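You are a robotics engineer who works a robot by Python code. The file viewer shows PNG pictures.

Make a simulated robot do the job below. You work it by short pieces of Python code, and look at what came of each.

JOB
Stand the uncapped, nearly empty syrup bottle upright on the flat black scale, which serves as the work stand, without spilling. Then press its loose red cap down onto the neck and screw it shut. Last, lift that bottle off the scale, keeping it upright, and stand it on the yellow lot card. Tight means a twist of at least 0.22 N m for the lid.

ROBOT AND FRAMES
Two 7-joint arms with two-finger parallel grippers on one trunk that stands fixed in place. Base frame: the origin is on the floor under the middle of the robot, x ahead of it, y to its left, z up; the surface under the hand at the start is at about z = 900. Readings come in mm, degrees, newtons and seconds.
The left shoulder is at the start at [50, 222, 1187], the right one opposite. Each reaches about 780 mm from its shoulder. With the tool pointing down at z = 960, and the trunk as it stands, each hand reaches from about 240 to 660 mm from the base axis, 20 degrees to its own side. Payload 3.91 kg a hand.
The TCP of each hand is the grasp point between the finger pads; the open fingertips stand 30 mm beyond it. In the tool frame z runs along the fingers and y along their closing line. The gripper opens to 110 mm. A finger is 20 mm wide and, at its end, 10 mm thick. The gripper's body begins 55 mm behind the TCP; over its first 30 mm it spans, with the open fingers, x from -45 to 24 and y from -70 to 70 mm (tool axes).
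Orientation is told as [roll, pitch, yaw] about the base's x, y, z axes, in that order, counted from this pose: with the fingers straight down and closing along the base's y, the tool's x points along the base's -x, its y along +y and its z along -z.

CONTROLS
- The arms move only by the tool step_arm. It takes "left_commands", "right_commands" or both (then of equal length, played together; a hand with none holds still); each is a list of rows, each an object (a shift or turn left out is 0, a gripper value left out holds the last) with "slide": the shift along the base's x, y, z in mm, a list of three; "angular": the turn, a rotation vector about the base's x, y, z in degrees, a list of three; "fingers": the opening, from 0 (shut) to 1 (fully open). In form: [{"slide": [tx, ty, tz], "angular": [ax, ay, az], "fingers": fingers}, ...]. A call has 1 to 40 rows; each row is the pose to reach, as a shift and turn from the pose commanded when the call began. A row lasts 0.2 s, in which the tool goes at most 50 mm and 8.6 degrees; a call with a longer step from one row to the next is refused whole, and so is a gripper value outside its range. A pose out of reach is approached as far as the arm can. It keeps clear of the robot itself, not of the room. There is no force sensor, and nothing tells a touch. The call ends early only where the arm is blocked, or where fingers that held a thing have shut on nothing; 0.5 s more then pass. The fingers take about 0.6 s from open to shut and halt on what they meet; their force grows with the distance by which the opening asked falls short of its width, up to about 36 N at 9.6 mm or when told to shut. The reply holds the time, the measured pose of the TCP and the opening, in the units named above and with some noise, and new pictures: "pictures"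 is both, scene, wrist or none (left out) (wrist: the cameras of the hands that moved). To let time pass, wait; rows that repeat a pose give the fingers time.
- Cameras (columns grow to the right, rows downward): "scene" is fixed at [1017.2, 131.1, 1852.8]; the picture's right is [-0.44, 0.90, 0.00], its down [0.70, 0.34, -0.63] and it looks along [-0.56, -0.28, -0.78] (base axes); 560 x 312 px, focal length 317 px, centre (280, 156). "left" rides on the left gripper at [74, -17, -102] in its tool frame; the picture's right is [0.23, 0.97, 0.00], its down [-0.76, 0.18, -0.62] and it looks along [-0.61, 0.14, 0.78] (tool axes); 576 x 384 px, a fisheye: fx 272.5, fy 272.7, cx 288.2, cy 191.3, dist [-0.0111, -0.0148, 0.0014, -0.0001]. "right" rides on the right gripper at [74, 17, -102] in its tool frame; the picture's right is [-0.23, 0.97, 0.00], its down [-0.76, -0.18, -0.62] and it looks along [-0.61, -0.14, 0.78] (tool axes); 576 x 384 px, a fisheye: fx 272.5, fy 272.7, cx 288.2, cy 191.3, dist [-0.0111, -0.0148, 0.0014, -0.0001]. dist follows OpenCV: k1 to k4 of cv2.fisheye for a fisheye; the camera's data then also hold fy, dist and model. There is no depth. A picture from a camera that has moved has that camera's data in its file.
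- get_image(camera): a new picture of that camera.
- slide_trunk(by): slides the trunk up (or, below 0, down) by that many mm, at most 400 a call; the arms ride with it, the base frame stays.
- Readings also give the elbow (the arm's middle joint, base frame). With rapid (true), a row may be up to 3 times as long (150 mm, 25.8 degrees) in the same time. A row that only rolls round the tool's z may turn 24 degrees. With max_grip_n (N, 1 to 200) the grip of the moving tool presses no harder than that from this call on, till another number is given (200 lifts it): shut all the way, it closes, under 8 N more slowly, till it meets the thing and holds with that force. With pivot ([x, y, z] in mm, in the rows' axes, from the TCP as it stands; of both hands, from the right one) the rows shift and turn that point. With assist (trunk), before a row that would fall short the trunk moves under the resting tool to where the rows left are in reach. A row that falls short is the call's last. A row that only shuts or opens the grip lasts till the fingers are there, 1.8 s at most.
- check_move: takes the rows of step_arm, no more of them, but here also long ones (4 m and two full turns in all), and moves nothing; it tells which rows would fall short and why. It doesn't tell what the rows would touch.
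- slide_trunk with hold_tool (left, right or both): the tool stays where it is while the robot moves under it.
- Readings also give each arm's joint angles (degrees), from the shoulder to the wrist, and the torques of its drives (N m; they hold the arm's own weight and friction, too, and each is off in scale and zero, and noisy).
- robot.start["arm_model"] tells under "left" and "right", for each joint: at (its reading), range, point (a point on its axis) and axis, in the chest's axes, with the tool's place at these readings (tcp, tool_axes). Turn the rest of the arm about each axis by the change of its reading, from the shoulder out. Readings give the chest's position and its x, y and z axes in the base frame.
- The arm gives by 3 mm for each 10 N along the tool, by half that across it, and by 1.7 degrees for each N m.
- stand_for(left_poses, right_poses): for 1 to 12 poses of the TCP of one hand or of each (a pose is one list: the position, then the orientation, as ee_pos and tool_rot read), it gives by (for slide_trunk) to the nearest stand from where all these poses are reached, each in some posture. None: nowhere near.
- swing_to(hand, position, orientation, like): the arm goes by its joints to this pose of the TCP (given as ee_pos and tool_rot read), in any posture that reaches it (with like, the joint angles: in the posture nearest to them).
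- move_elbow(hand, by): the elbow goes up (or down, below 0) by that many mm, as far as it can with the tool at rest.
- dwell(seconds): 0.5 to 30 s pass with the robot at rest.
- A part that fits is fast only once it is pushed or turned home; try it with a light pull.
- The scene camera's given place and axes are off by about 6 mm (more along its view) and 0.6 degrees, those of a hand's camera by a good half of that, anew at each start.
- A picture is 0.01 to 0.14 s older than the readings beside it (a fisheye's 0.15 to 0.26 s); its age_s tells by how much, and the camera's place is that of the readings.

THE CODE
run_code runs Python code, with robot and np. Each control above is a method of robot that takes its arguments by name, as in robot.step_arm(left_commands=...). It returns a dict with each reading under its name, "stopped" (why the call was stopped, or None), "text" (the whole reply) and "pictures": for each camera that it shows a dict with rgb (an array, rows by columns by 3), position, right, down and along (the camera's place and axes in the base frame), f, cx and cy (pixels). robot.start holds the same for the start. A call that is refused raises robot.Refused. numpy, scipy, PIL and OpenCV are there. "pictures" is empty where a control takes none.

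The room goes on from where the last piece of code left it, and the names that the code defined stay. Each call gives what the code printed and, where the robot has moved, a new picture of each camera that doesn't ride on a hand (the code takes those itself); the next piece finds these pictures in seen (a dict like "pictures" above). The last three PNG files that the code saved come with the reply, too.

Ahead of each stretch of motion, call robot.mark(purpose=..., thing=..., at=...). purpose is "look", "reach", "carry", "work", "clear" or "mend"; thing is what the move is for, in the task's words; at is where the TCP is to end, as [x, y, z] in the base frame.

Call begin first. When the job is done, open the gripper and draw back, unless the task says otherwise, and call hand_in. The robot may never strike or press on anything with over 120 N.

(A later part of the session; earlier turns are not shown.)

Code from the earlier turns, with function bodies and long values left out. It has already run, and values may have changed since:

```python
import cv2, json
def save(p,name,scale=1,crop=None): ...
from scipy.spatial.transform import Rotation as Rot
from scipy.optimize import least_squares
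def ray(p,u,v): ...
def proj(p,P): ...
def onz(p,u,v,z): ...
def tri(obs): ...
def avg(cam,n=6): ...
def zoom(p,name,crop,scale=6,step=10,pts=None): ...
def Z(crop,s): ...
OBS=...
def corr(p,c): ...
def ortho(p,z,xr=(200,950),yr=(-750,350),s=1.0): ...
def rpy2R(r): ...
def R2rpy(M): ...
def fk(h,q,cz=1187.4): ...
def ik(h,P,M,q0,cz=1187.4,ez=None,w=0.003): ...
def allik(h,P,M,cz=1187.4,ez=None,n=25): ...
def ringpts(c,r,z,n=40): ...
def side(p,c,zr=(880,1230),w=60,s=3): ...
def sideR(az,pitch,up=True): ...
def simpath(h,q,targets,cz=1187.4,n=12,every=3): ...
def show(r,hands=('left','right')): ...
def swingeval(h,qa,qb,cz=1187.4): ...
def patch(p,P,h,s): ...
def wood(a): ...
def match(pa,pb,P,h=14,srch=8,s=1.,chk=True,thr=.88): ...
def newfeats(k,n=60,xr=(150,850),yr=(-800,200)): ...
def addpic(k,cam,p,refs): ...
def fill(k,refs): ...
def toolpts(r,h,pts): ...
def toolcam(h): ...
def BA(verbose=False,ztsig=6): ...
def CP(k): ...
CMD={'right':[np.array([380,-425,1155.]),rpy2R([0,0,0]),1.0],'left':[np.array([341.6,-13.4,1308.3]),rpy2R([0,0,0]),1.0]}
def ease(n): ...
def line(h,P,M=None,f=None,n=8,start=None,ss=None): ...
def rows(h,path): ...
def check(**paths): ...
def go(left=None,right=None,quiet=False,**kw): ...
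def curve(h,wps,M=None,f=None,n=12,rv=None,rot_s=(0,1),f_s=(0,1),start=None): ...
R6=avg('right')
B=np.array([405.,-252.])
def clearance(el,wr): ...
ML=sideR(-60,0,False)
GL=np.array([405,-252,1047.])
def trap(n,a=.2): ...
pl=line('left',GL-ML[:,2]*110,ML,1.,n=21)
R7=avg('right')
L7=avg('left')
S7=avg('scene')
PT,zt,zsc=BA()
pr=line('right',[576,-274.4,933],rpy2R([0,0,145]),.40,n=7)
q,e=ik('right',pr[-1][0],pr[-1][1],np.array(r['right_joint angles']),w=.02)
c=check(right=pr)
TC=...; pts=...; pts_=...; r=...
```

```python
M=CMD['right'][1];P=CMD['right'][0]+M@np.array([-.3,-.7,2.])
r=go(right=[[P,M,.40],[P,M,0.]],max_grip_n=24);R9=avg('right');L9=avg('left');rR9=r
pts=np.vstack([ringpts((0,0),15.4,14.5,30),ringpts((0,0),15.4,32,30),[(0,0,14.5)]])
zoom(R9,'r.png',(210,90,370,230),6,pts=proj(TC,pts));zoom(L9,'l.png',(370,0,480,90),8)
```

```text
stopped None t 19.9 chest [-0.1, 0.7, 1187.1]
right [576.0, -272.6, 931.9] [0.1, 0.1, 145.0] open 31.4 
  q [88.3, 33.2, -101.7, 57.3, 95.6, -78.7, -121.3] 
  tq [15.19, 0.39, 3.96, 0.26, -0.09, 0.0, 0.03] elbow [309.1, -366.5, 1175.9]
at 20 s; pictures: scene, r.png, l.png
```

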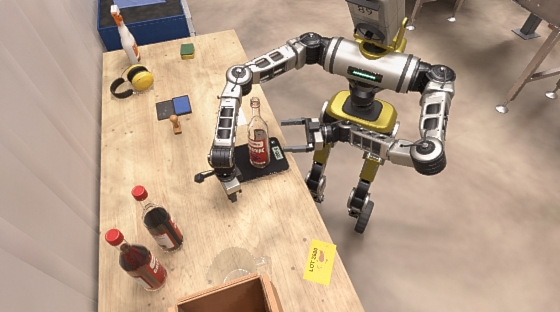

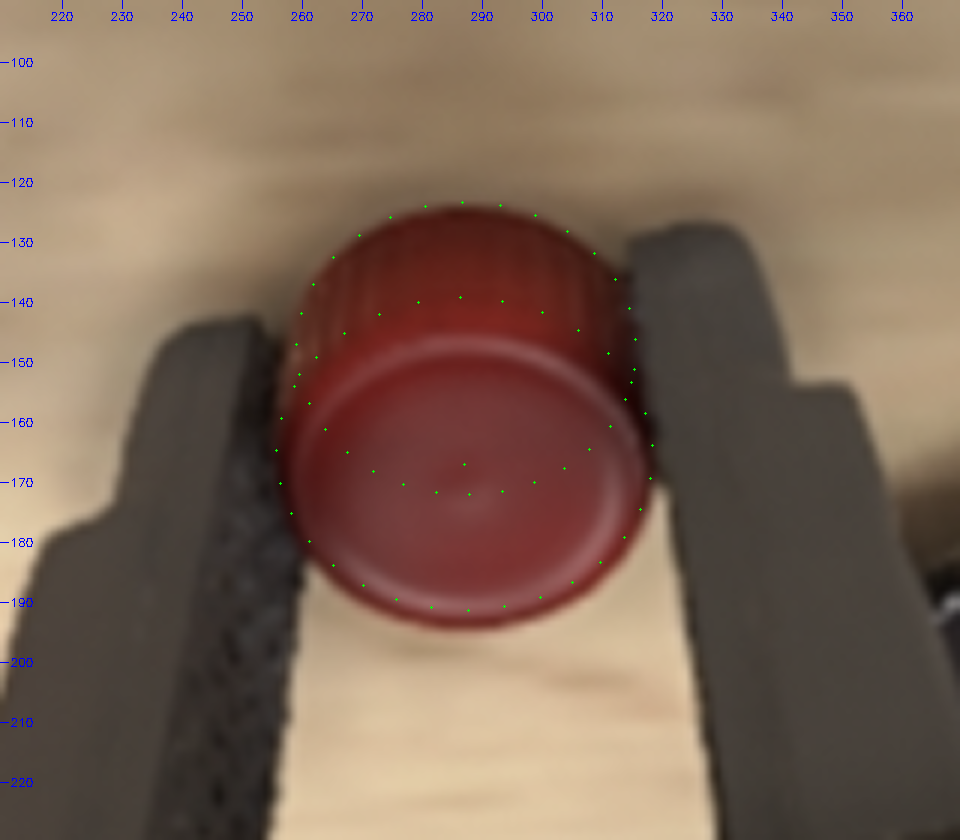

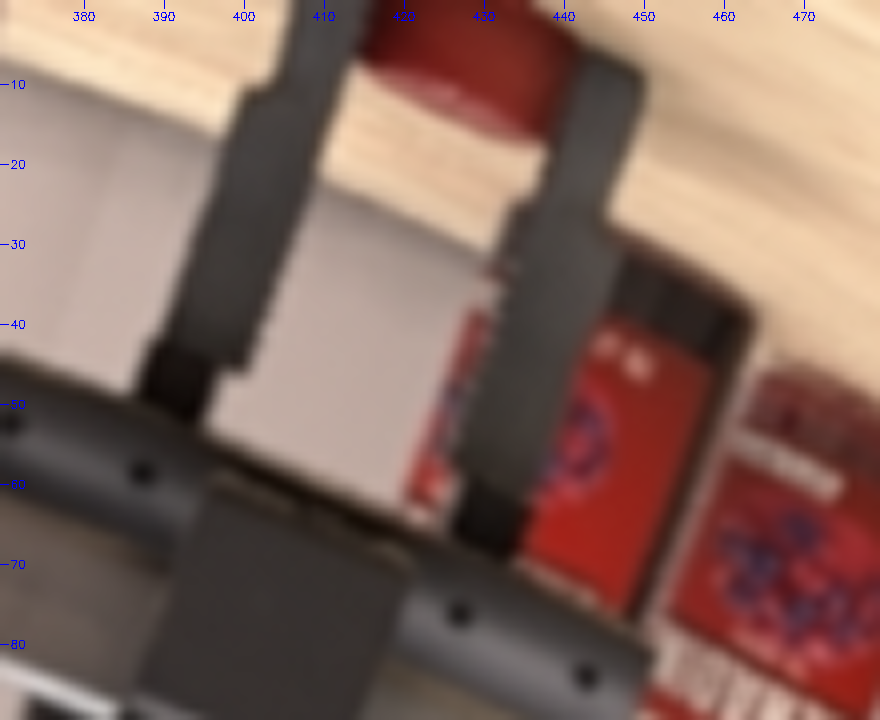

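```python
n=18
pr=curve('right',[(575,-275,1030),(565,-273,1150),(520,-266,1238),(460,-258,1274),(405,-252,1274)],rv=[0,0,66],n=n,rot_s=(.15,1))
pl=[list(CMD['left'])]*7+line('left',GL,n=8);pl+=[[GL,ML,f] for f in (.8,.6,0.)]
q=np.array(r['right_joint angles'])
for p_ in pr[1::2]:
    q,e=ik('right',p_[0],p_[1],q,w=.02);pts_=fk('right',q)[2];print(p_[0].round(0),q.round(0),pts_[3].round(0),round(clearance(pts_[4],pts_[5])))
c=check(left=pl,right=pr);print(c)
if 'short' not in c:
    robot.mark(purpose='carry',thing='loose red cap',at=[405,-252,1235])
    r=go(left=pl,right=pr);R10=avg('right');L10=avg('left');rR10=r
    save(R10,'r.png',2);save(L10,'l.png',2);S10=avg('scene');zoom(S10,'s.png',(200,40,330,190),7)
```

```text
[ 576. -274.  946.] [  90.   34. -101.   58.   96.  -80. -121.] [ 309. -372. 1183.] 76
[ 576. -275.  987.] [  94.   35. -100.   60.   97.  -85. -122.] [ 306. -376. 1202.] 78
[ 575. -275. 1046.] [ 100.   34.  -99.   59.   99.  -91. -129.] [ 304. -375. 1227.] 79
[ 569. -274. 1117.] [ 106.   33.  -97.   56.  100.  -99. -140.] [ 301. -369. 1258.] 100
[ 553. -271. 1188.] [ 113.   32.  -95.   54.  102. -107. -152.] [ 294. -363. 1289.] 133
[ 513. -265. 1245.] [ 119.   34.  -92.   60.  105. -114. -160.] [ 276. -374. 1312.] 170
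[ 461. -258. 1274.] [ 128.   39.  -97.   72.  114. -115. -163.] [ 243. -397. 1335.] 206
[ 421. -254. 1274.] [ 131.   45.  -96.   84.  118. -115. -164.] [ 223. -418. 1334.] 217
[ 405. -252. 1274.] [ 132.   46.  -96.   88.  119. -115. -165.] [ 215. -425. 1333.] 221
every row is in reach
stopped None t 24.0 chest [0.0, 0.7, 1186.9]
left [404.8, -253.4, 1048.1] [179.8, -89.9, 120.0] open 70.3 
  q [84.2, -4.6, -111.5, 93.9, -29.9, -45.0, 119.8] 
  tq [11.14, -1.4, 5.89, 0.91, -0.57, -0.13, 0.11] elbow [342.7, 180.3, 1150.4]
right [405.8, -252.3, 1273.8] [0.0, 0.0, -148.9] open 31.4 
  q [132.1, 46.4, -96.2, 87.2, 119.2, -115.1, -165.2] 
  tq [9.92, -4.2, 3.9, -1.89, -0.05, -0.07, -0.01] elbow [210.3, -421.4, 1333.7]
at 24 s; pictures: scene, r.png, l.png, s.png
```

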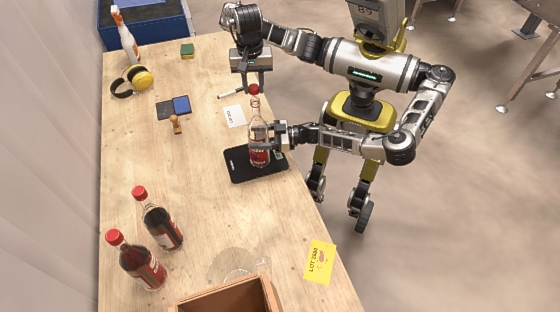

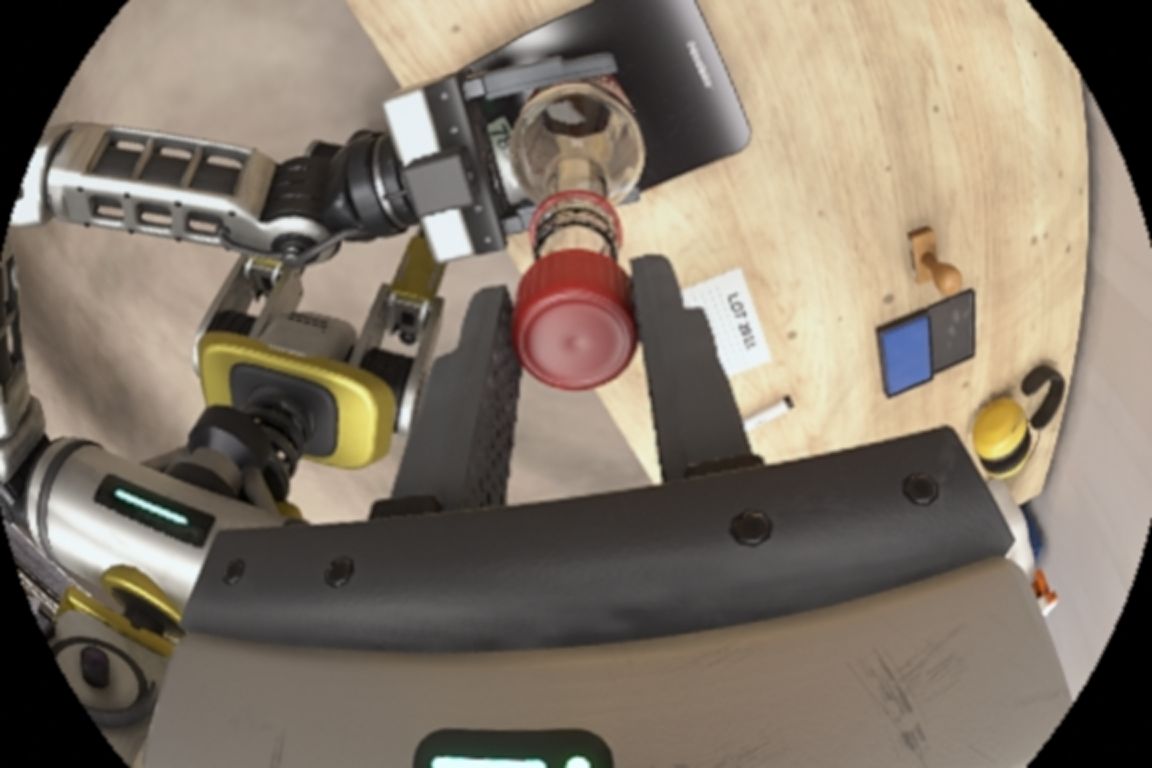

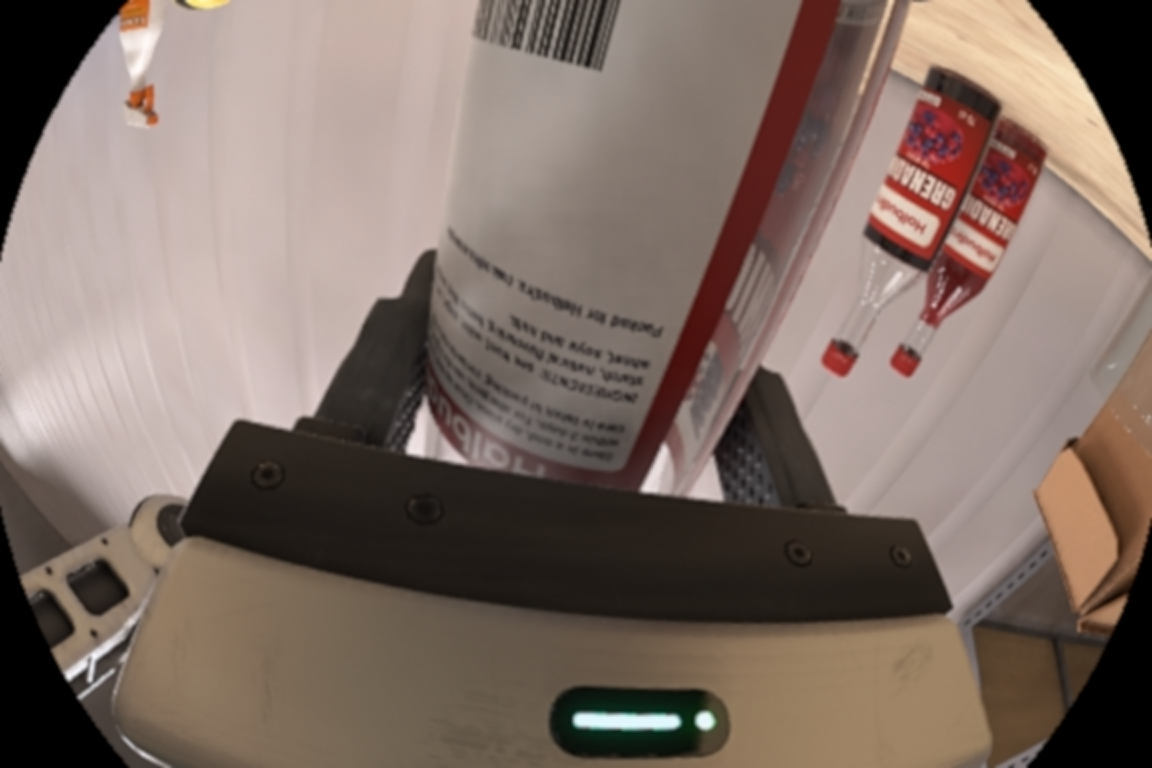

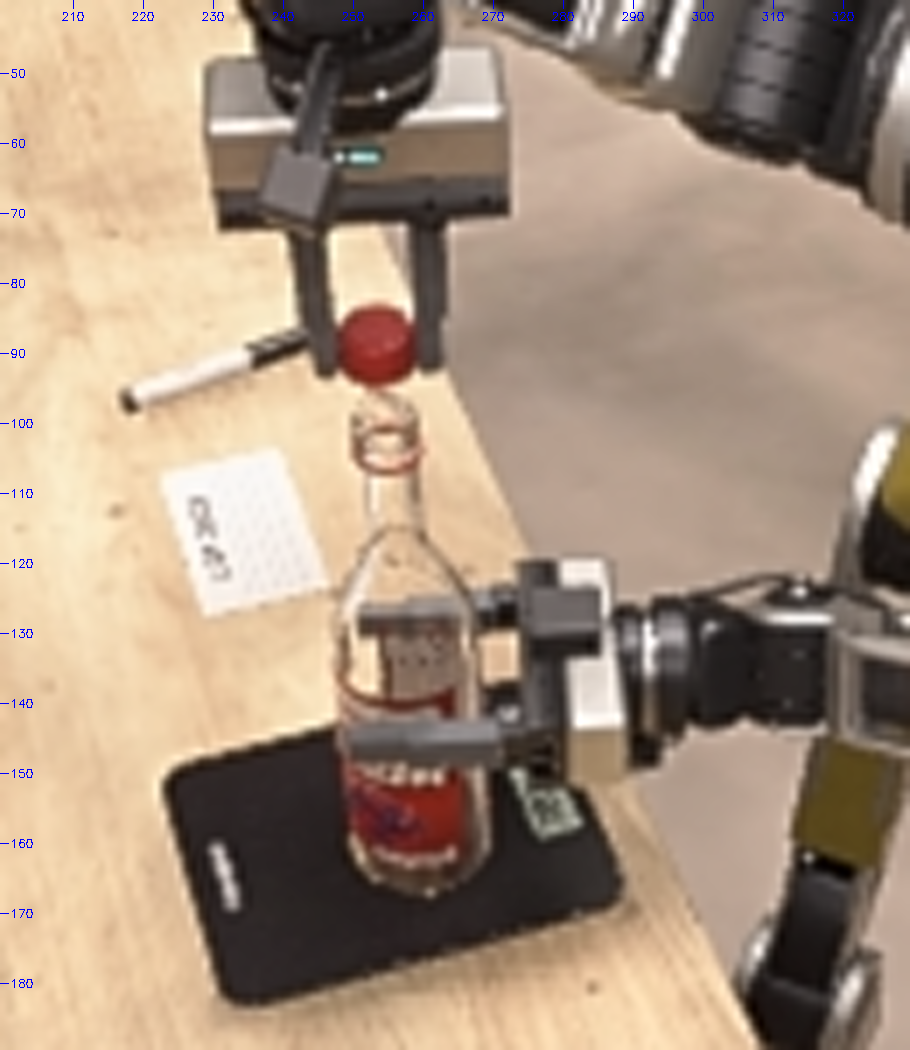

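```python
from scipy.ndimage import map_coordinates
from scipy.spatial import ConvexHull
def redness(p):
    a=p['rgb'].astype(float);return (a[...,0]-a[...,1])/(a[...,0]+a[...,1]+20)
def edges(p,c,angs,r0,r1):
    m=redness(p);out=[]
    for a in np.radians(angs):
        rr=np.arange(r1,r0,-.1);v=map_coordinates(m,[c[1]-rr*np.sin(a),c[0]+rr*np.cos(a)],order=1)
        th=(v.max()+v[:8].mean())/2;i=np.argmax(v>th);out.append((c[0]+rr[i]*np.cos(a),c[1]-rr[i]*np.sin(a)))
    return np.array(out)
def sil(cam,x,y,rad,z0,z1,E):
    uv=proj(cam,np.vstack([ringpts((x,y),rad,z0,120),ringpts((x,y),rad,z1,120)]));eq=ConvexHull(uv).equations
    return (E@eq[:,:2].T+eq[:,2]).max(1)
E6=edges(R6,(286,203),np.arange(-10,191,8),22,44);E10=edges(R10,(288,116),np.arange(-10,191,8),16,27);Ec=edges(R10,(287.5,161),np.r_[np.arange(50,131,6),np.arange(225,330,8)],25,42)
dz=1274-1182.7
def f(x): return np.r_[sil(TC,x[0],x[1],x[2],x[3]-1.5,x[3]+1.5,E6),sil(TC,x[4],x[5],x[2],x[3]+dz-1.5,x[3]+dz+1.5,E10),(x[3]+12.4)/1.]
s=least_squares(f,[0,0,15.7,-12.4,0,0]);print('ring x6,y6,r,z6,x10,y10',s.x,s.fun.std());ringfit=s.x
s=least_squares(lambda x:np.r_[sil(TC,x[0],x[1],x[2],x[3],x[4],Ec),(x[4]-31.5)/.7,(x[3]-14.5)/.7],[0,0,15.7,14,31.5]);print('cap',s.x,s.fun.std());capfit=s.x
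pts=np.vstack([ringpts(ringfit[4:6],ringfit[2],ringfit[3]+dz),ringpts(capfit[:2],capfit[2],capfit[3]),ringpts(capfit[:2],capfit[2],capfit[4])])
zoom(R10,'r.png',(230,40,340,210),6,pts=proj(TC,pts))
save(np.hstack([S7['rgb'][85:175,235:280],S10['rgb'][85:175,235:280]]),'c.png',10)
```

```text
ring x6,y6,r,z6,x10,y10 [ -1.32  -0.64  15.85 -11.79  -0.96  -0.6 ] 0.3537422427690134
cap [-1.13 -0.39 16.12 14.21 31.75] 0.44237888260763886
at 24 s; pictures: r.png, c.png
```

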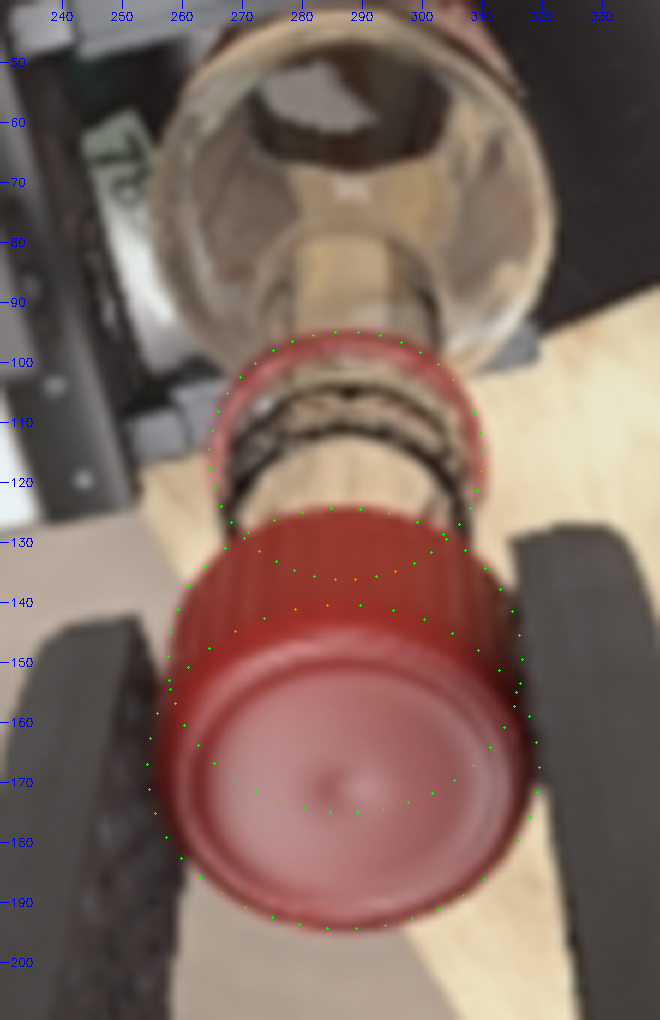

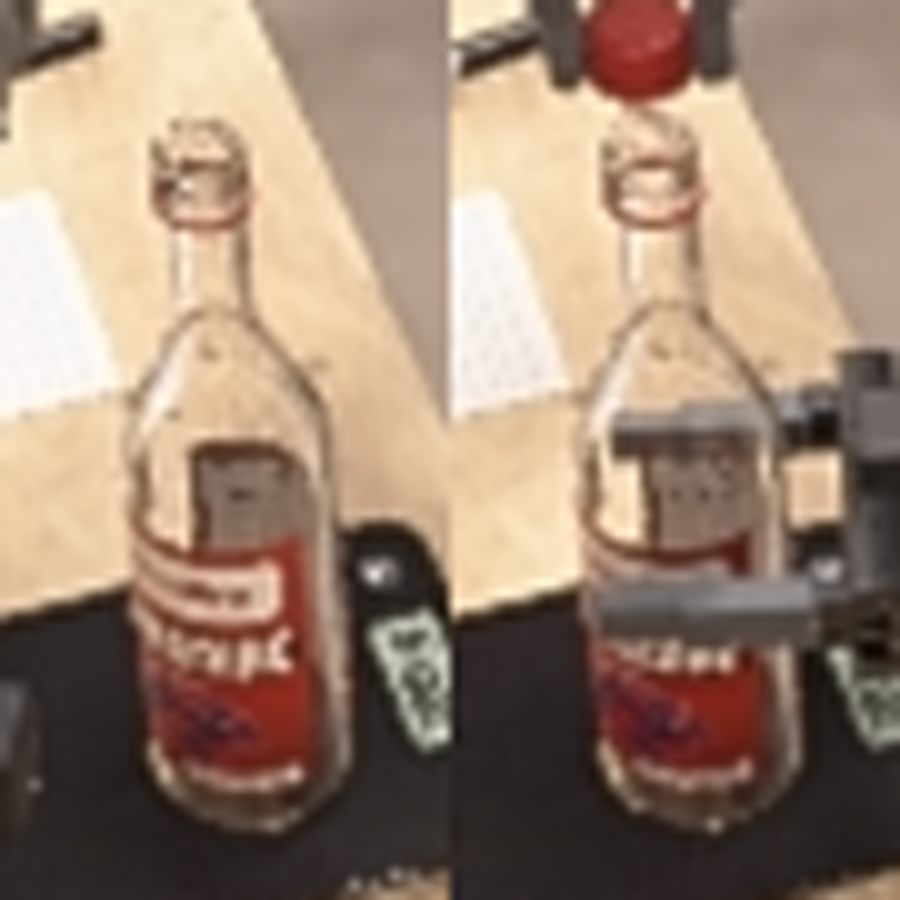

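```python
robot.mark(purpose='work',thing='red cap',at=[405,-252,1231])
r=go(right=line('right',[405,-252,1238],n=5));R11=avg('right');print(r['left_joint torques'])
zoom(R11,'r.png',(220,40,350,210),6)
```

```text
stopped None t 25.5 chest [0.1, 0.7, 1186.9]
right [405.5, -252.1, 1237.6] [0.0, 0.0, -149.0] open 31.4 
  q [128.7, 49.7, -96.3, 93.7, 117.3, -111.2, -163.2] 
  tq [9.55, -3.43, 4.17, -1.38, -0.06, 0.0, 0.0] elbow [214.2, -438.0, 1315.6]
[11.02, -1.4, 5.71, 1.16, -0.48, -0.17, 0.01]
at 25 s; pictures: scene, r.png
```

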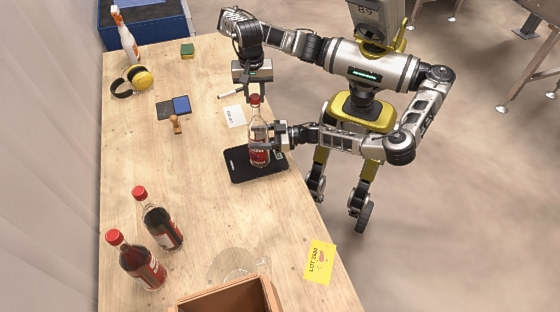

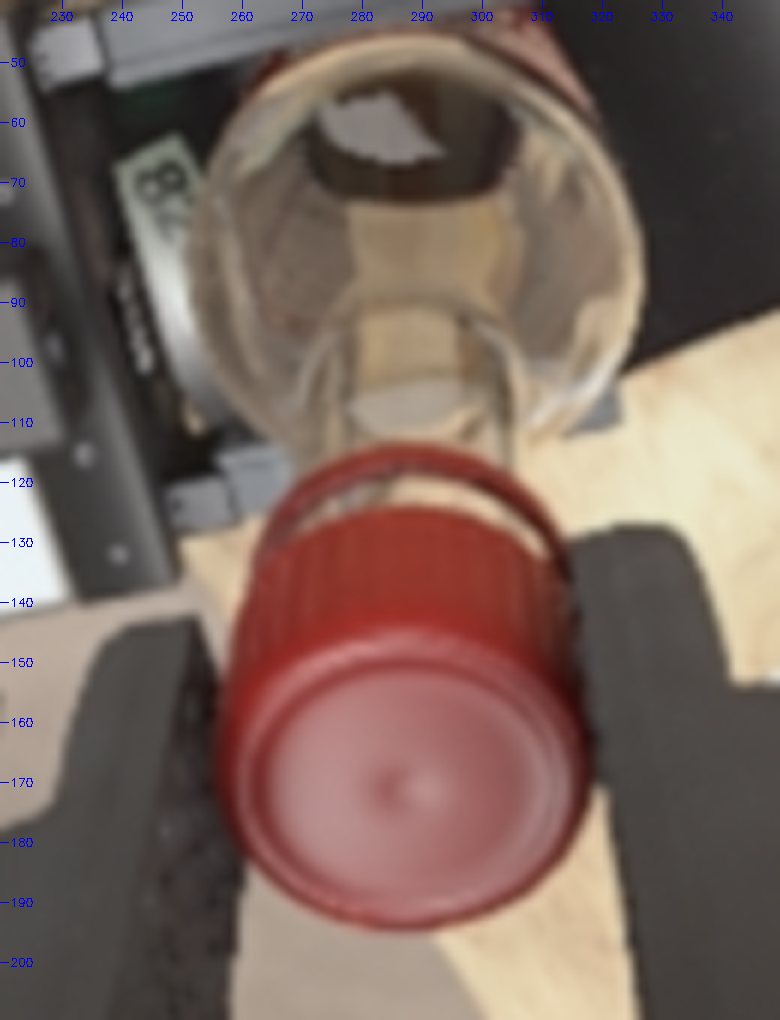

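```python
def ringz(p):
    E=edges(p,(288,140),np.arange(40,141,5),16,34)
    s=least_squares(lambda x:sil(TC,-1.05,x[1],15.85,x[0]-1.5,x[0]+1.5,E),[42,0]);return s.x
def capz(p):
    E=edges(p,(287.5,161),np.arange(225,330,8),25,45)
    s=least_squares(lambda x:sil(TC,capfit[0],x[1],capfit[2],x[0],x[0]+17.5,E),[14,0]);return s.x
print(ringz(R11),capz(R11),'free would be',1238-1194.5)
r=go(right=line('right',[405,-252,1235],n=2));R12=avg('right');print(r['left_joint torques'])
print(ringz(R12),capz(R12),'free would be',1235-1194.5)
zoom(R12,'r.png',(220,40,350,210),6)
```

```text
[44.43 -0.07] [14.15 -0.5 ] free would be 43.5
stopped None t 26.1 chest [0.1, 0.7, 1186.9]
right [405.0, -251.3, 1234.9] [0.0, 0.0, -149.0] open 31.4 
  q [128.4, 49.9, -96.4, 94.1, 117.1, -110.9, -163.2] 
  tq [9.43, -3.35, 4.06, -1.31, 0.09, -0.01, 0.01] elbow [217.3, -435.6, 1315.4]
[10.92, -1.32, 5.63, 1.05, -0.49, -0.22, -0.07]
[40.83  0.01] [14.16 -0.49] free would be 40.5
at 26 s; pictures: scene, r.png
```

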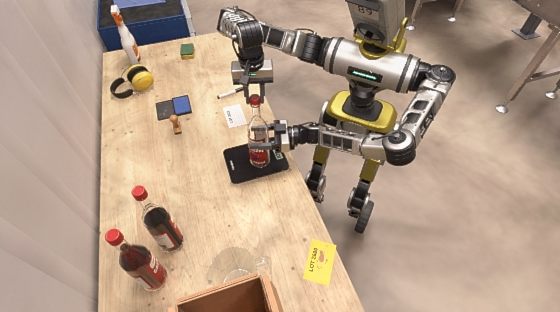

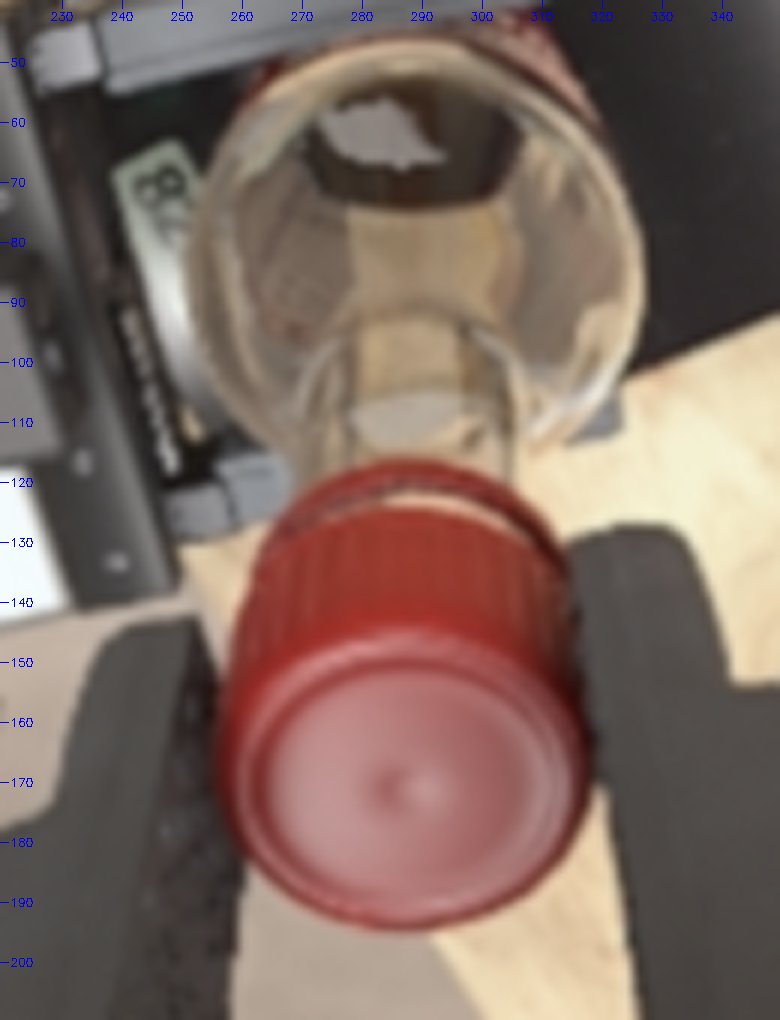

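```python
r=go(right=line('right',[405,-252,1231],n=2));R13=avg('right');print(r['left_joint torques'])
print(ringz(R13),capz(R13),'free would be',1231-1194.2)
zoom(R13,'r.png',(220,40,350,210),6)
```

```text
stopped None t 26.5 chest [-0.2, 0.8, 1186.9]
right [404.9, -251.9, 1233.5] [0.1, 0.2, -149.0] open 31.4 
  q [128.2, 50.2, -96.3, 94.6, 116.9, -110.6, -163.0] 
  tq [7.53, -4.0, 3.19, -0.87, -0.01, -0.01, 0.02] elbow [213.7, -438.7, 1310.8]
[11.03, -1.06, 6.16, 0.71, -0.65, -0.16, 0.05]
[39.64 -0.37] [14.15 -0.49] free would be 36.799999999999955
at 27 s; pictures: scene, r.png
```

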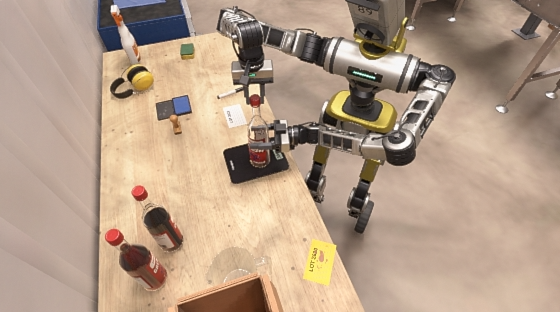

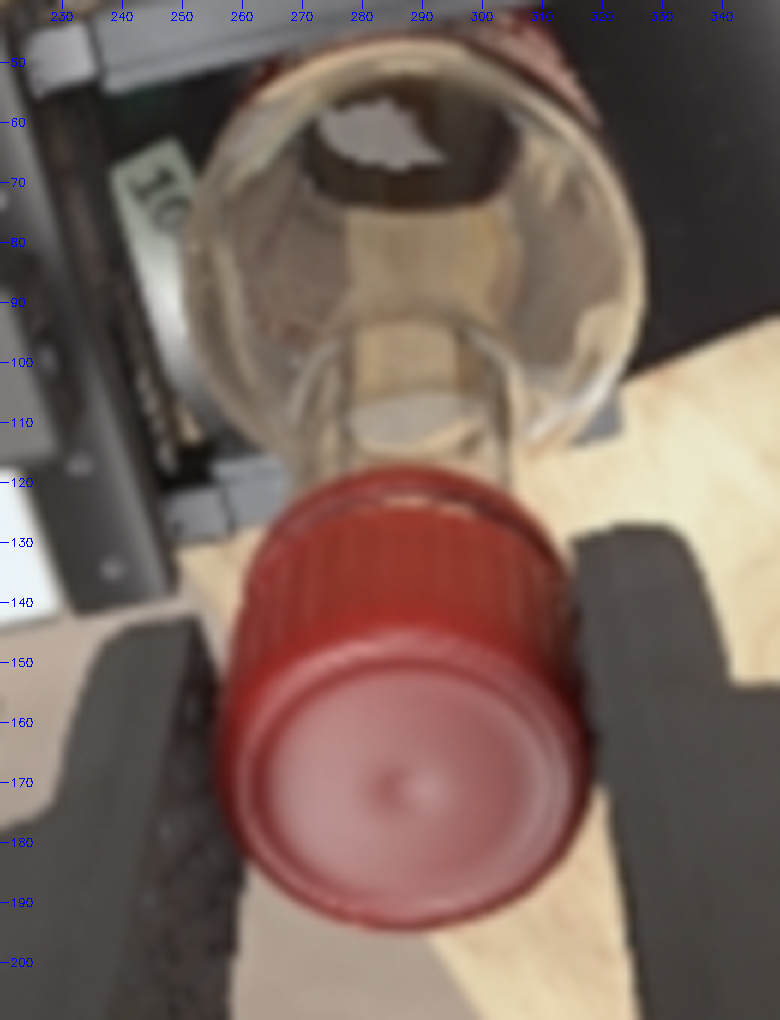

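```python
TURN=0
def screw(deg,dz,n,a=.2):
    p0,m0,f0=CMD['right'];return [[p0+[0,0,dz*s],Rot.from_euler('z',-deg*s,degrees=True).as_matrix()@m0,f0] for s in (trap(n,a) if n>3 else np.arange(1,n+1)/n)]
def labelshift(p,ref=None):
    ref=ref or L10
    a=ref['rgb'][100:220,230:350].mean(2).astype(np.float32);b=p['rgb'][100:220,230:350].mean(2).astype(np.float32)
    return np.round(cv2.phaseCorrelate(a,b,cv2.createHanningWindow((120,120),cv2.CV_32F))[0],2)
HIST=[]
def look(r):
    p=avg('right');l=avg('left',3);HIST.append((TURN,r,p,l))
    print('turn',TURN,'ring',ringz(p),'cap',capz(p),'free',CMD['right'][0][2]-1194.2,'label',labelshift(l),'ltq',r['left_joint torques'])
    zoom(p,'r.png',(220,0,360,210),5)
robot.mark(purpose='work',thing='red cap',at=[405,-252,1228])
r=go(right=screw(180,-1.3,12));TURN+=180;look(r)
```

```text
stopped None t 29.3 chest [-0.3, 0.8, 1187.2]
right [403.5, -252.1, 1231.3] [-0.1, 0.0, 31.1] open 31.4 
  q [146.0, 46.1, -122.0, 94.8, 126.7, -99.3, 9.8] 
  tq [7.61, -5.38, 2.97, -1.94, 0.13, 0.4, 0.05] elbow [183.6, -422.5, 1362.8]
turn 180 ring [36.11 -0.15] cap [14.41 -0.33] free 35.5 label [-0.02 -0.01] ltq [12.19, -1.86, 5.92, 1.69, -0.73, -0.06, -0.16]
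at 29 s; pictures: scene, r.png
```

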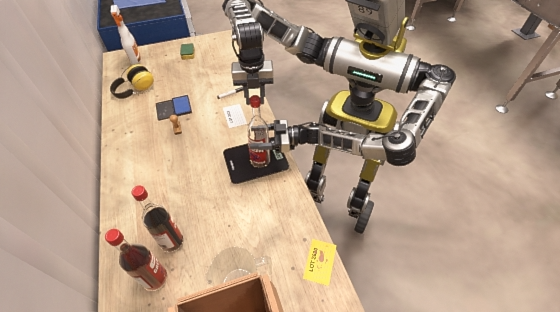

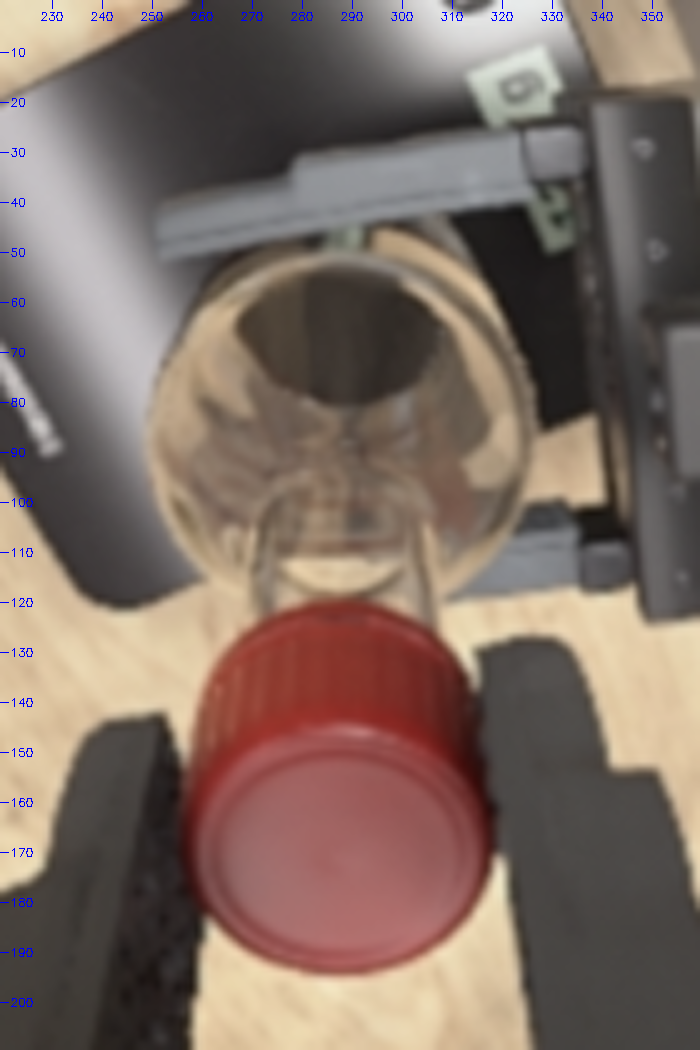

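```python
r=go(right=screw(90,-1.2,6));TURN+=90;look(r)
```

```text
stopped None t 30.8 chest [-0.8, 0.3, 1187.8]
right [404.9, -251.5, 1228.7] [0.0, -0.3, -58.1] open 31.4 
  q [148.6, 44.9, -125.8, 95.0, 128.4, -97.5, 97.9] 
  tq [7.25, -5.14, 2.49, -2.52, 0.12, 0.35, 0.42] elbow [177.6, -420.0, 1370.1]
turn 270 ring [35.15 -0.24] cap [14.69 -0.45] free 34.299999999999955 label [ 0.02 -0.03] ltq [11.66, -1.32, 6.34, 1.49, -0.56, -0.26, -0.12]
at 31 s; pictures: scene, r.png
```

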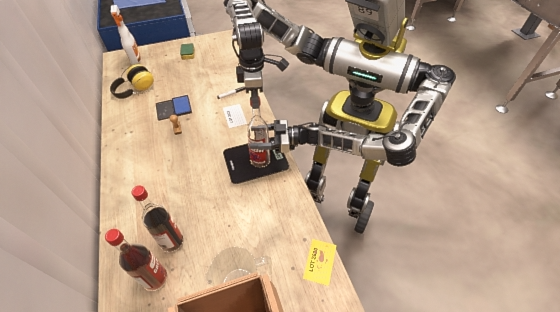

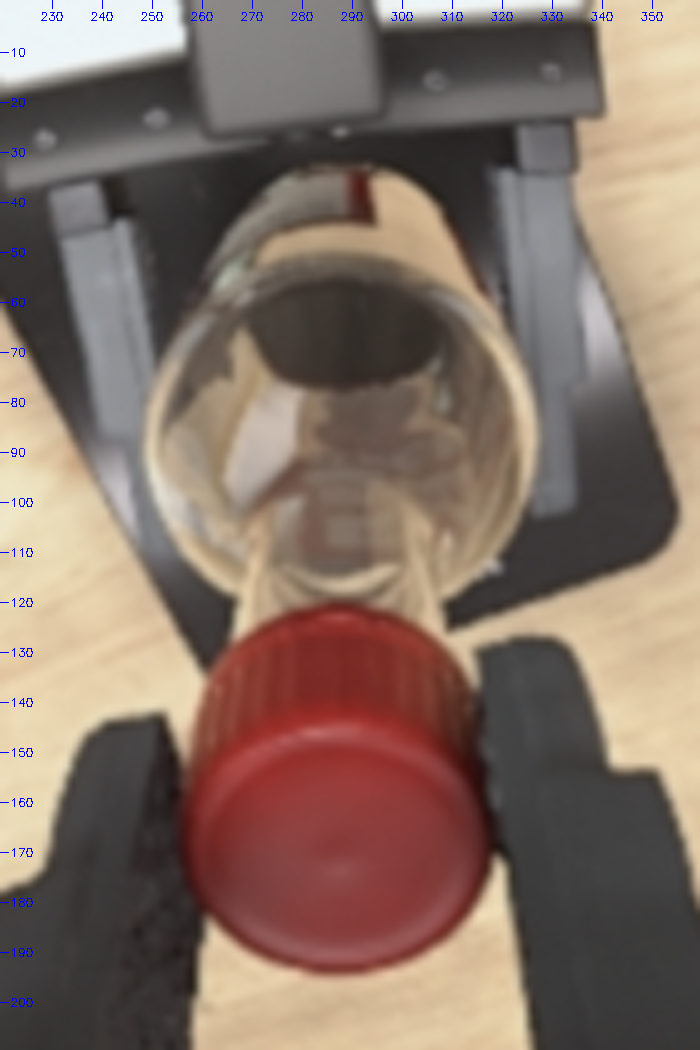

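```python
print('sealed cap top',tri([(CP('S0'),139.3,190.3),(corr(L10,'left'),418,186),(corr(L7,'left'),431.5,158.5)]),'table',zt)
print('our cap top over its base',1229.2-14.4-zsc)
save(np.hstack([p['rgb'][110:200,250:325] for p in (R13,HIST[0][2],HIST[1][2])]),'c.png',7)
robot.mark(purpose='work',thing='red cap',at=[405,-252,1232])
r=go(right=line('right',[405,-252,1232],n=2));look(r)
```

```text
sealed cap top (array([ 812.1, -330.1, 1197.8]), [22.8, 26.4, 48.3]) table 899.6746758444729
our cap top over its base 297.21707081721377
stopped None t 31.6 chest [-0.3, 0.1, 1187.7]
right [405.1, -251.9, 1228.7] [0.0, -0.2, -58.2] open 31.4 
  q [148.6, 44.9, -125.8, 94.9, 128.5, -97.6, 97.9] 
  tq [11.11, -4.45, 4.76, -3.76, -0.17, 0.21, 0.42] elbow [177.6, -420.0, 1370.1]
turn 270 ring [35.1  -0.24] cap [14.66 -0.44] free 37.799999999999955 label [-0.01  0.01] ltq [12.13, -1.46, 5.74, 1.13, -0.48, -0.53, -0.12]
at 32 s; pictures: scene, c.png, r.png
```

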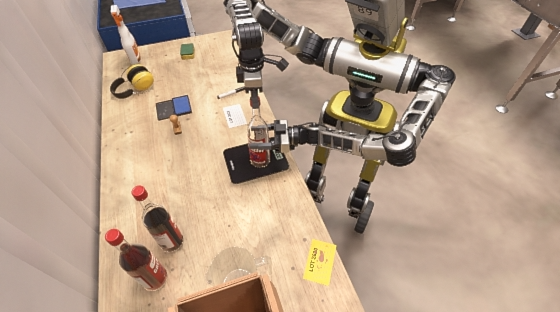

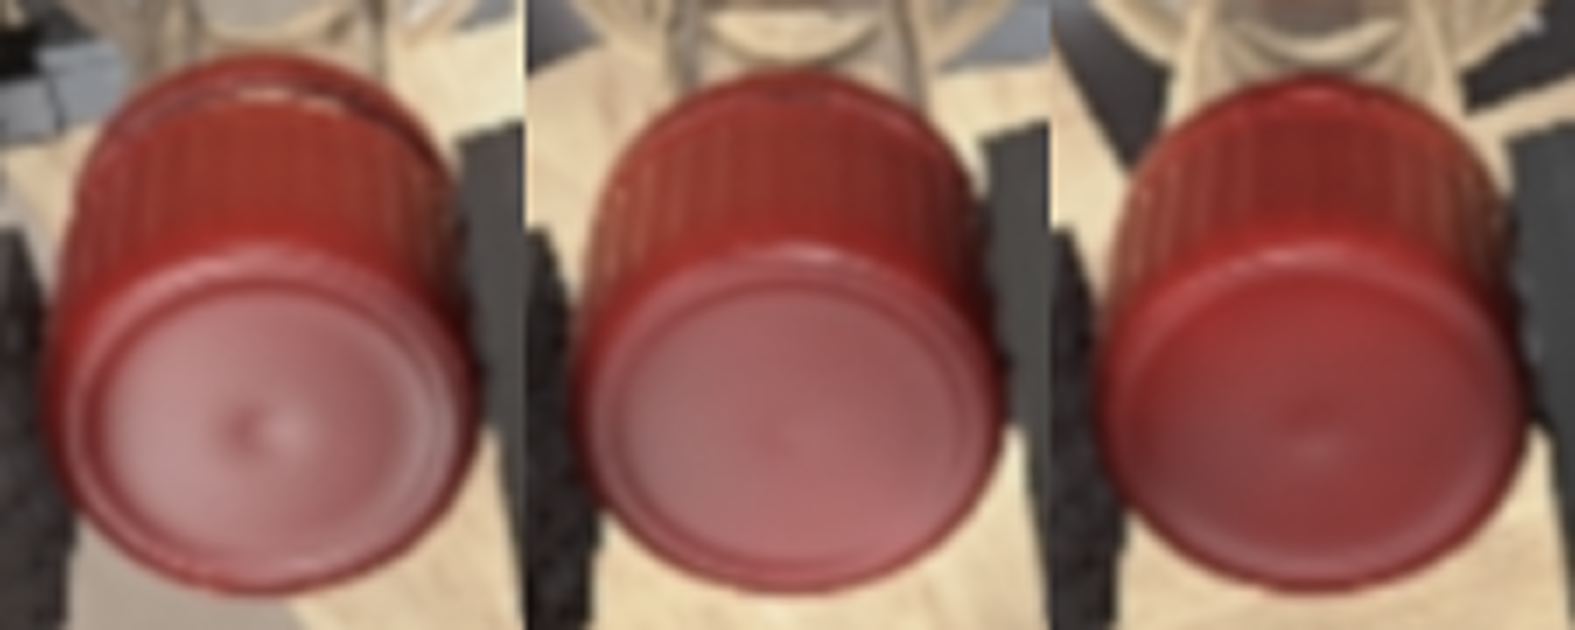

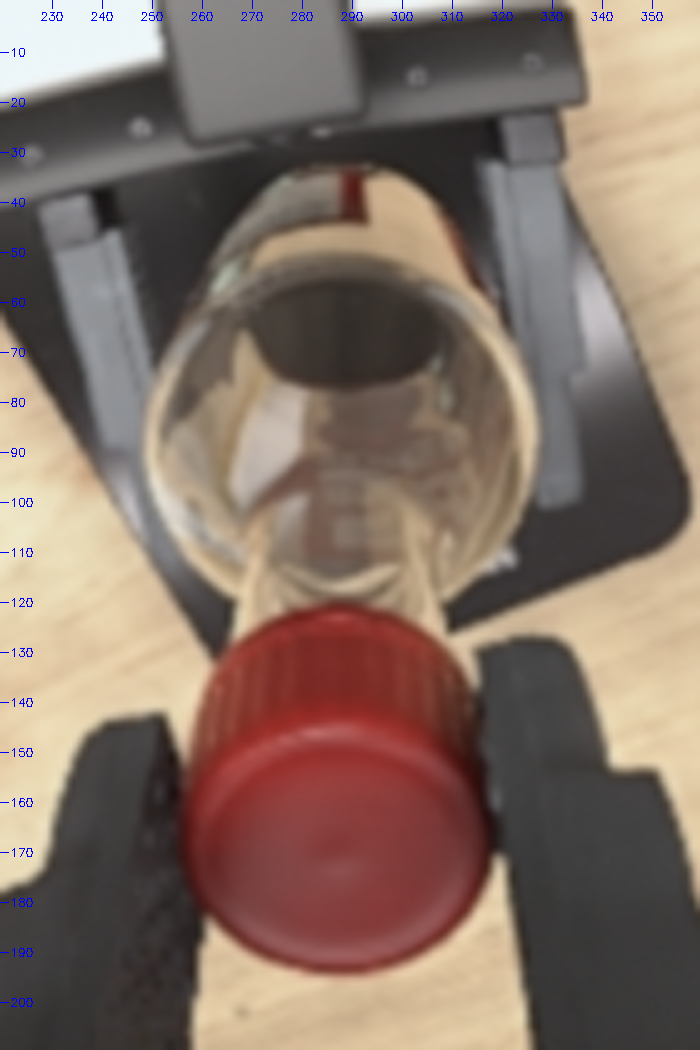

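```python
print('dark',tri([(CP('S0'),139.3,190.3),(corr(L10,'left'),417.5,185.5)]),'red',tri([(CP('S0'),113.3,235.3),(corr(L10,'left'),450.5,185),(corr(L7,'left'),431.5,158.5)]))
def unwrap(p):
    a=np.radians(np.arange(-75,75,.25));zz=np.arange(12,40,.25);A,Zz=np.meshgrid(a,zz)
    uv=proj(TC,np.c_[capfit[0]+15.9*np.cos(A.ravel()),capfit[1]+15.9*np.sin(A.ravel()),Zz.ravel()]).astype(np.float32)
    im=cv2.remap(p['rgb'],uv[:,0].reshape(A.shape),uv[:,1].reshape(A.shape),cv2.INTER_CUBIC).astype(np.float32)
    g=im.mean(2);h=g-cv2.GaussianBlur(g,(0,0),sigmaX=16,sigmaY=.1)
    return np.hstack([im,np.repeat(np.clip(128+h*20,0,255)[...,None],3,2)]).astype(np.uint8)
save(np.vstack([unwrap(p) for p in (R12,R13,HIST[0][2],HIST[1][2],HIST[2][2])]),'c.png',1.3)
```

```text
dark (array([ 798.7, -352.1, 1204.1]), [1.3, 1.3]) red (array([ 912.8, -324.8, 1203.7]), [1.5, 2.0, 1.0])
at 32 s; pictures: c.png
```

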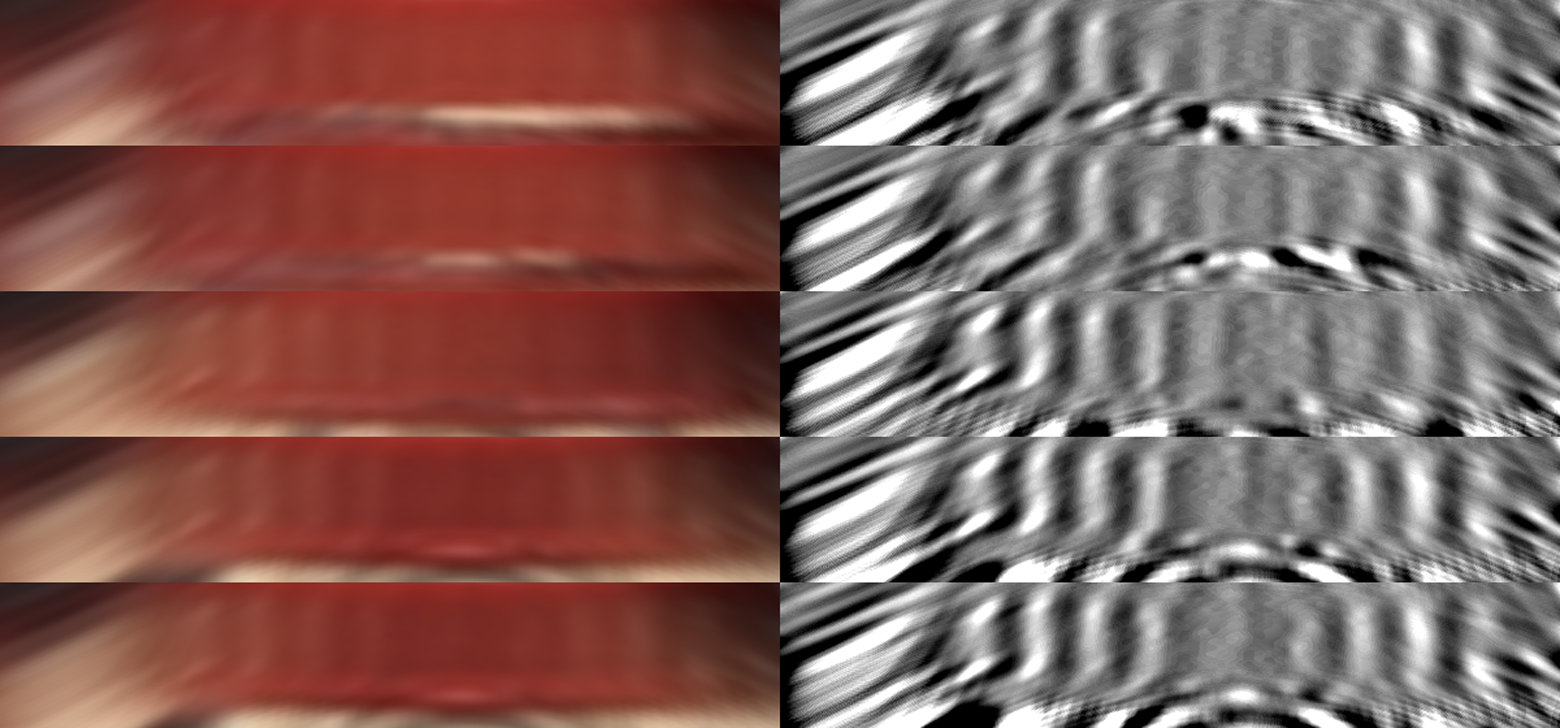

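```python
p0,m0,_=CMD['right'];st=[p0,m0,.6]
pr=[st]+curve('right',[(412,-264,1258),(435,-305,1278),(460,-375,1282)],n=7,start=st)
c=check(right=pr);print(c)
if 'short' not in c:
    robot.mark(purpose='clear',thing='red cap',at=[460,-375,1282])
    r=go(right=pr);R14=avg('right');save(R14,'r.png',2);S14=avg('scene');zoom(S14,'s.png',(220,70,310,190),8)
card=np.mean([PT[k] for k in('c1','c2','c3','c4')],0);print(card)
```

```text
every row is in reach
stopped None t 33.9 chest [-0.6, 0.5, 1187.9]
right [458.9, -374.5, 1281.7] [-0.2, 0.0, -58.8] open 66.5 
  q [143.3, 43.5, -126.5, 62.6, 120.5, -110.3, 71.1] 
  tq [11.0, -6.35, 3.29, -1.56, 0.03, -0.01, 0.05] elbow [196.4, -414.9, 1360.8]
[655.36  85.95 899.82]
at 34 s; pictures: scene, r.png, s.png
```

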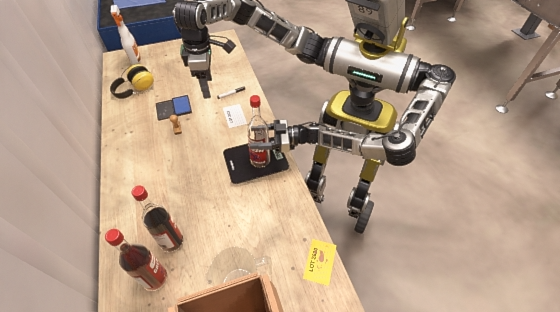

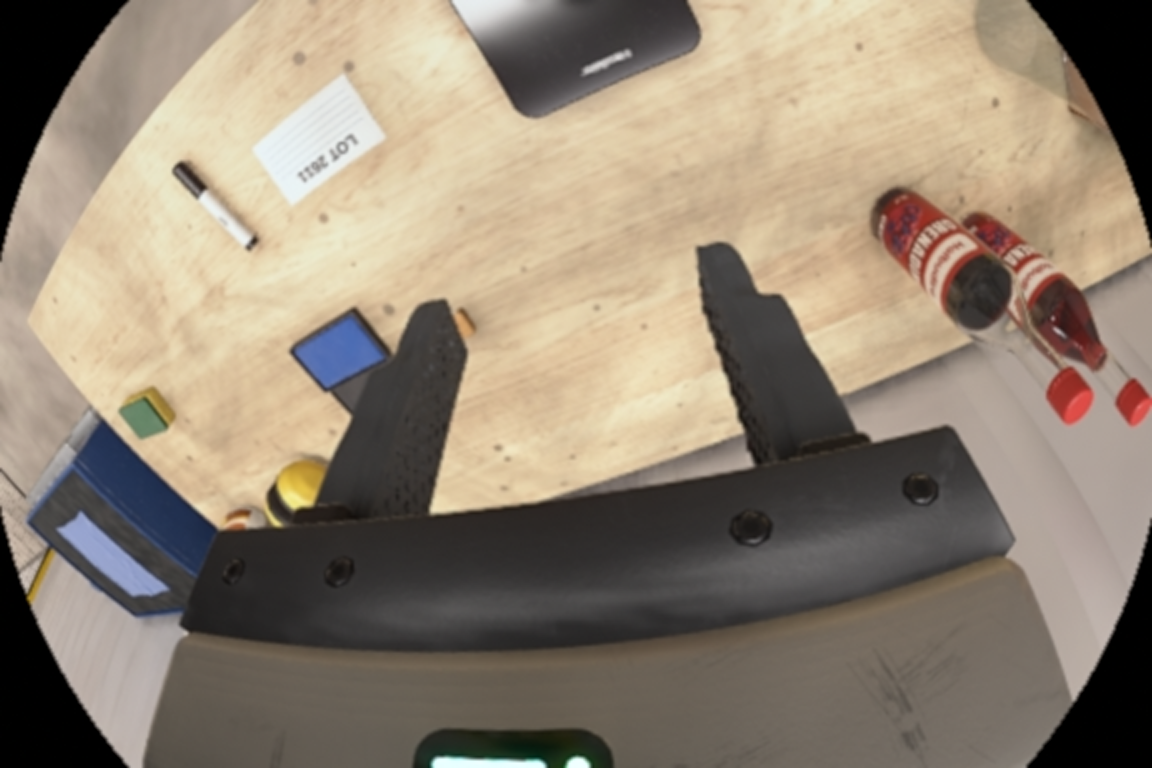

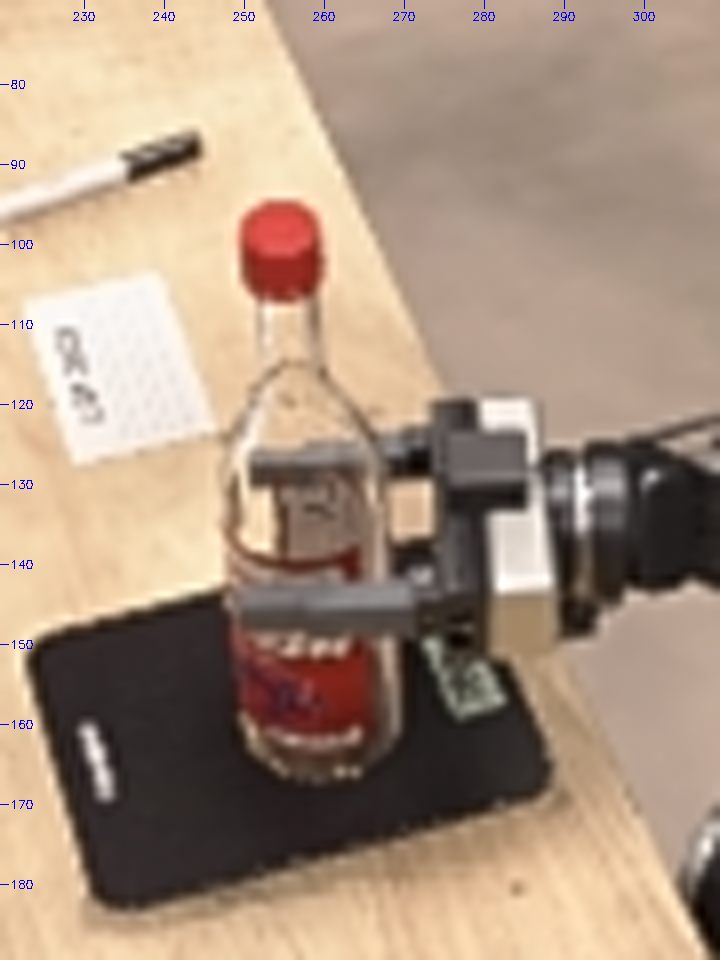

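```python
pl=curve('left',[(407,-249,1068),(440,-205,1082),(540,-70,1080),(632,55,1066),(653,83,1050),(655.4,86,1037)],rv=[0,0,38],n=18,rot_s=(.15,.9))
c=check(left=pl);print(c)
if 'short' not in c:
    robot.mark(purpose='carry',thing='capped syrup bottle',at=[655.4,86,1029])
    r=go(left=pl);L15=avg('left');S15=avg('scene');print('label',labelshift(L15))
    save(L15,'l.png',2)
    pts=np.vstack([ringpts(card,35.5,zt+7),ringpts(card,15.8,zt+7+297,20)])
    zoom(S15,'s.png',(280,180,400,300),8,pts=proj(corr(S15,'scene'),pts))
```

```text
every row is in reach
stopped None t 38.5 chest [1.2, 0.6, 1189.3]
left [654.5, 84.6, 1037.4] [-44.0, -89.9, 22.2] open 70.3 
  q [84.8, 31.1, -111.3, 85.1, -34.4, -40.5, 129.1] 
  tq [19.44, 0.76, 8.96, -0.09, -1.04, -1.58, -0.06] elbow [311.1, 361.9, 1158.2]
label [ 0.04 -0.02]
at 39 s; pictures: scene, l.png, s.png
```

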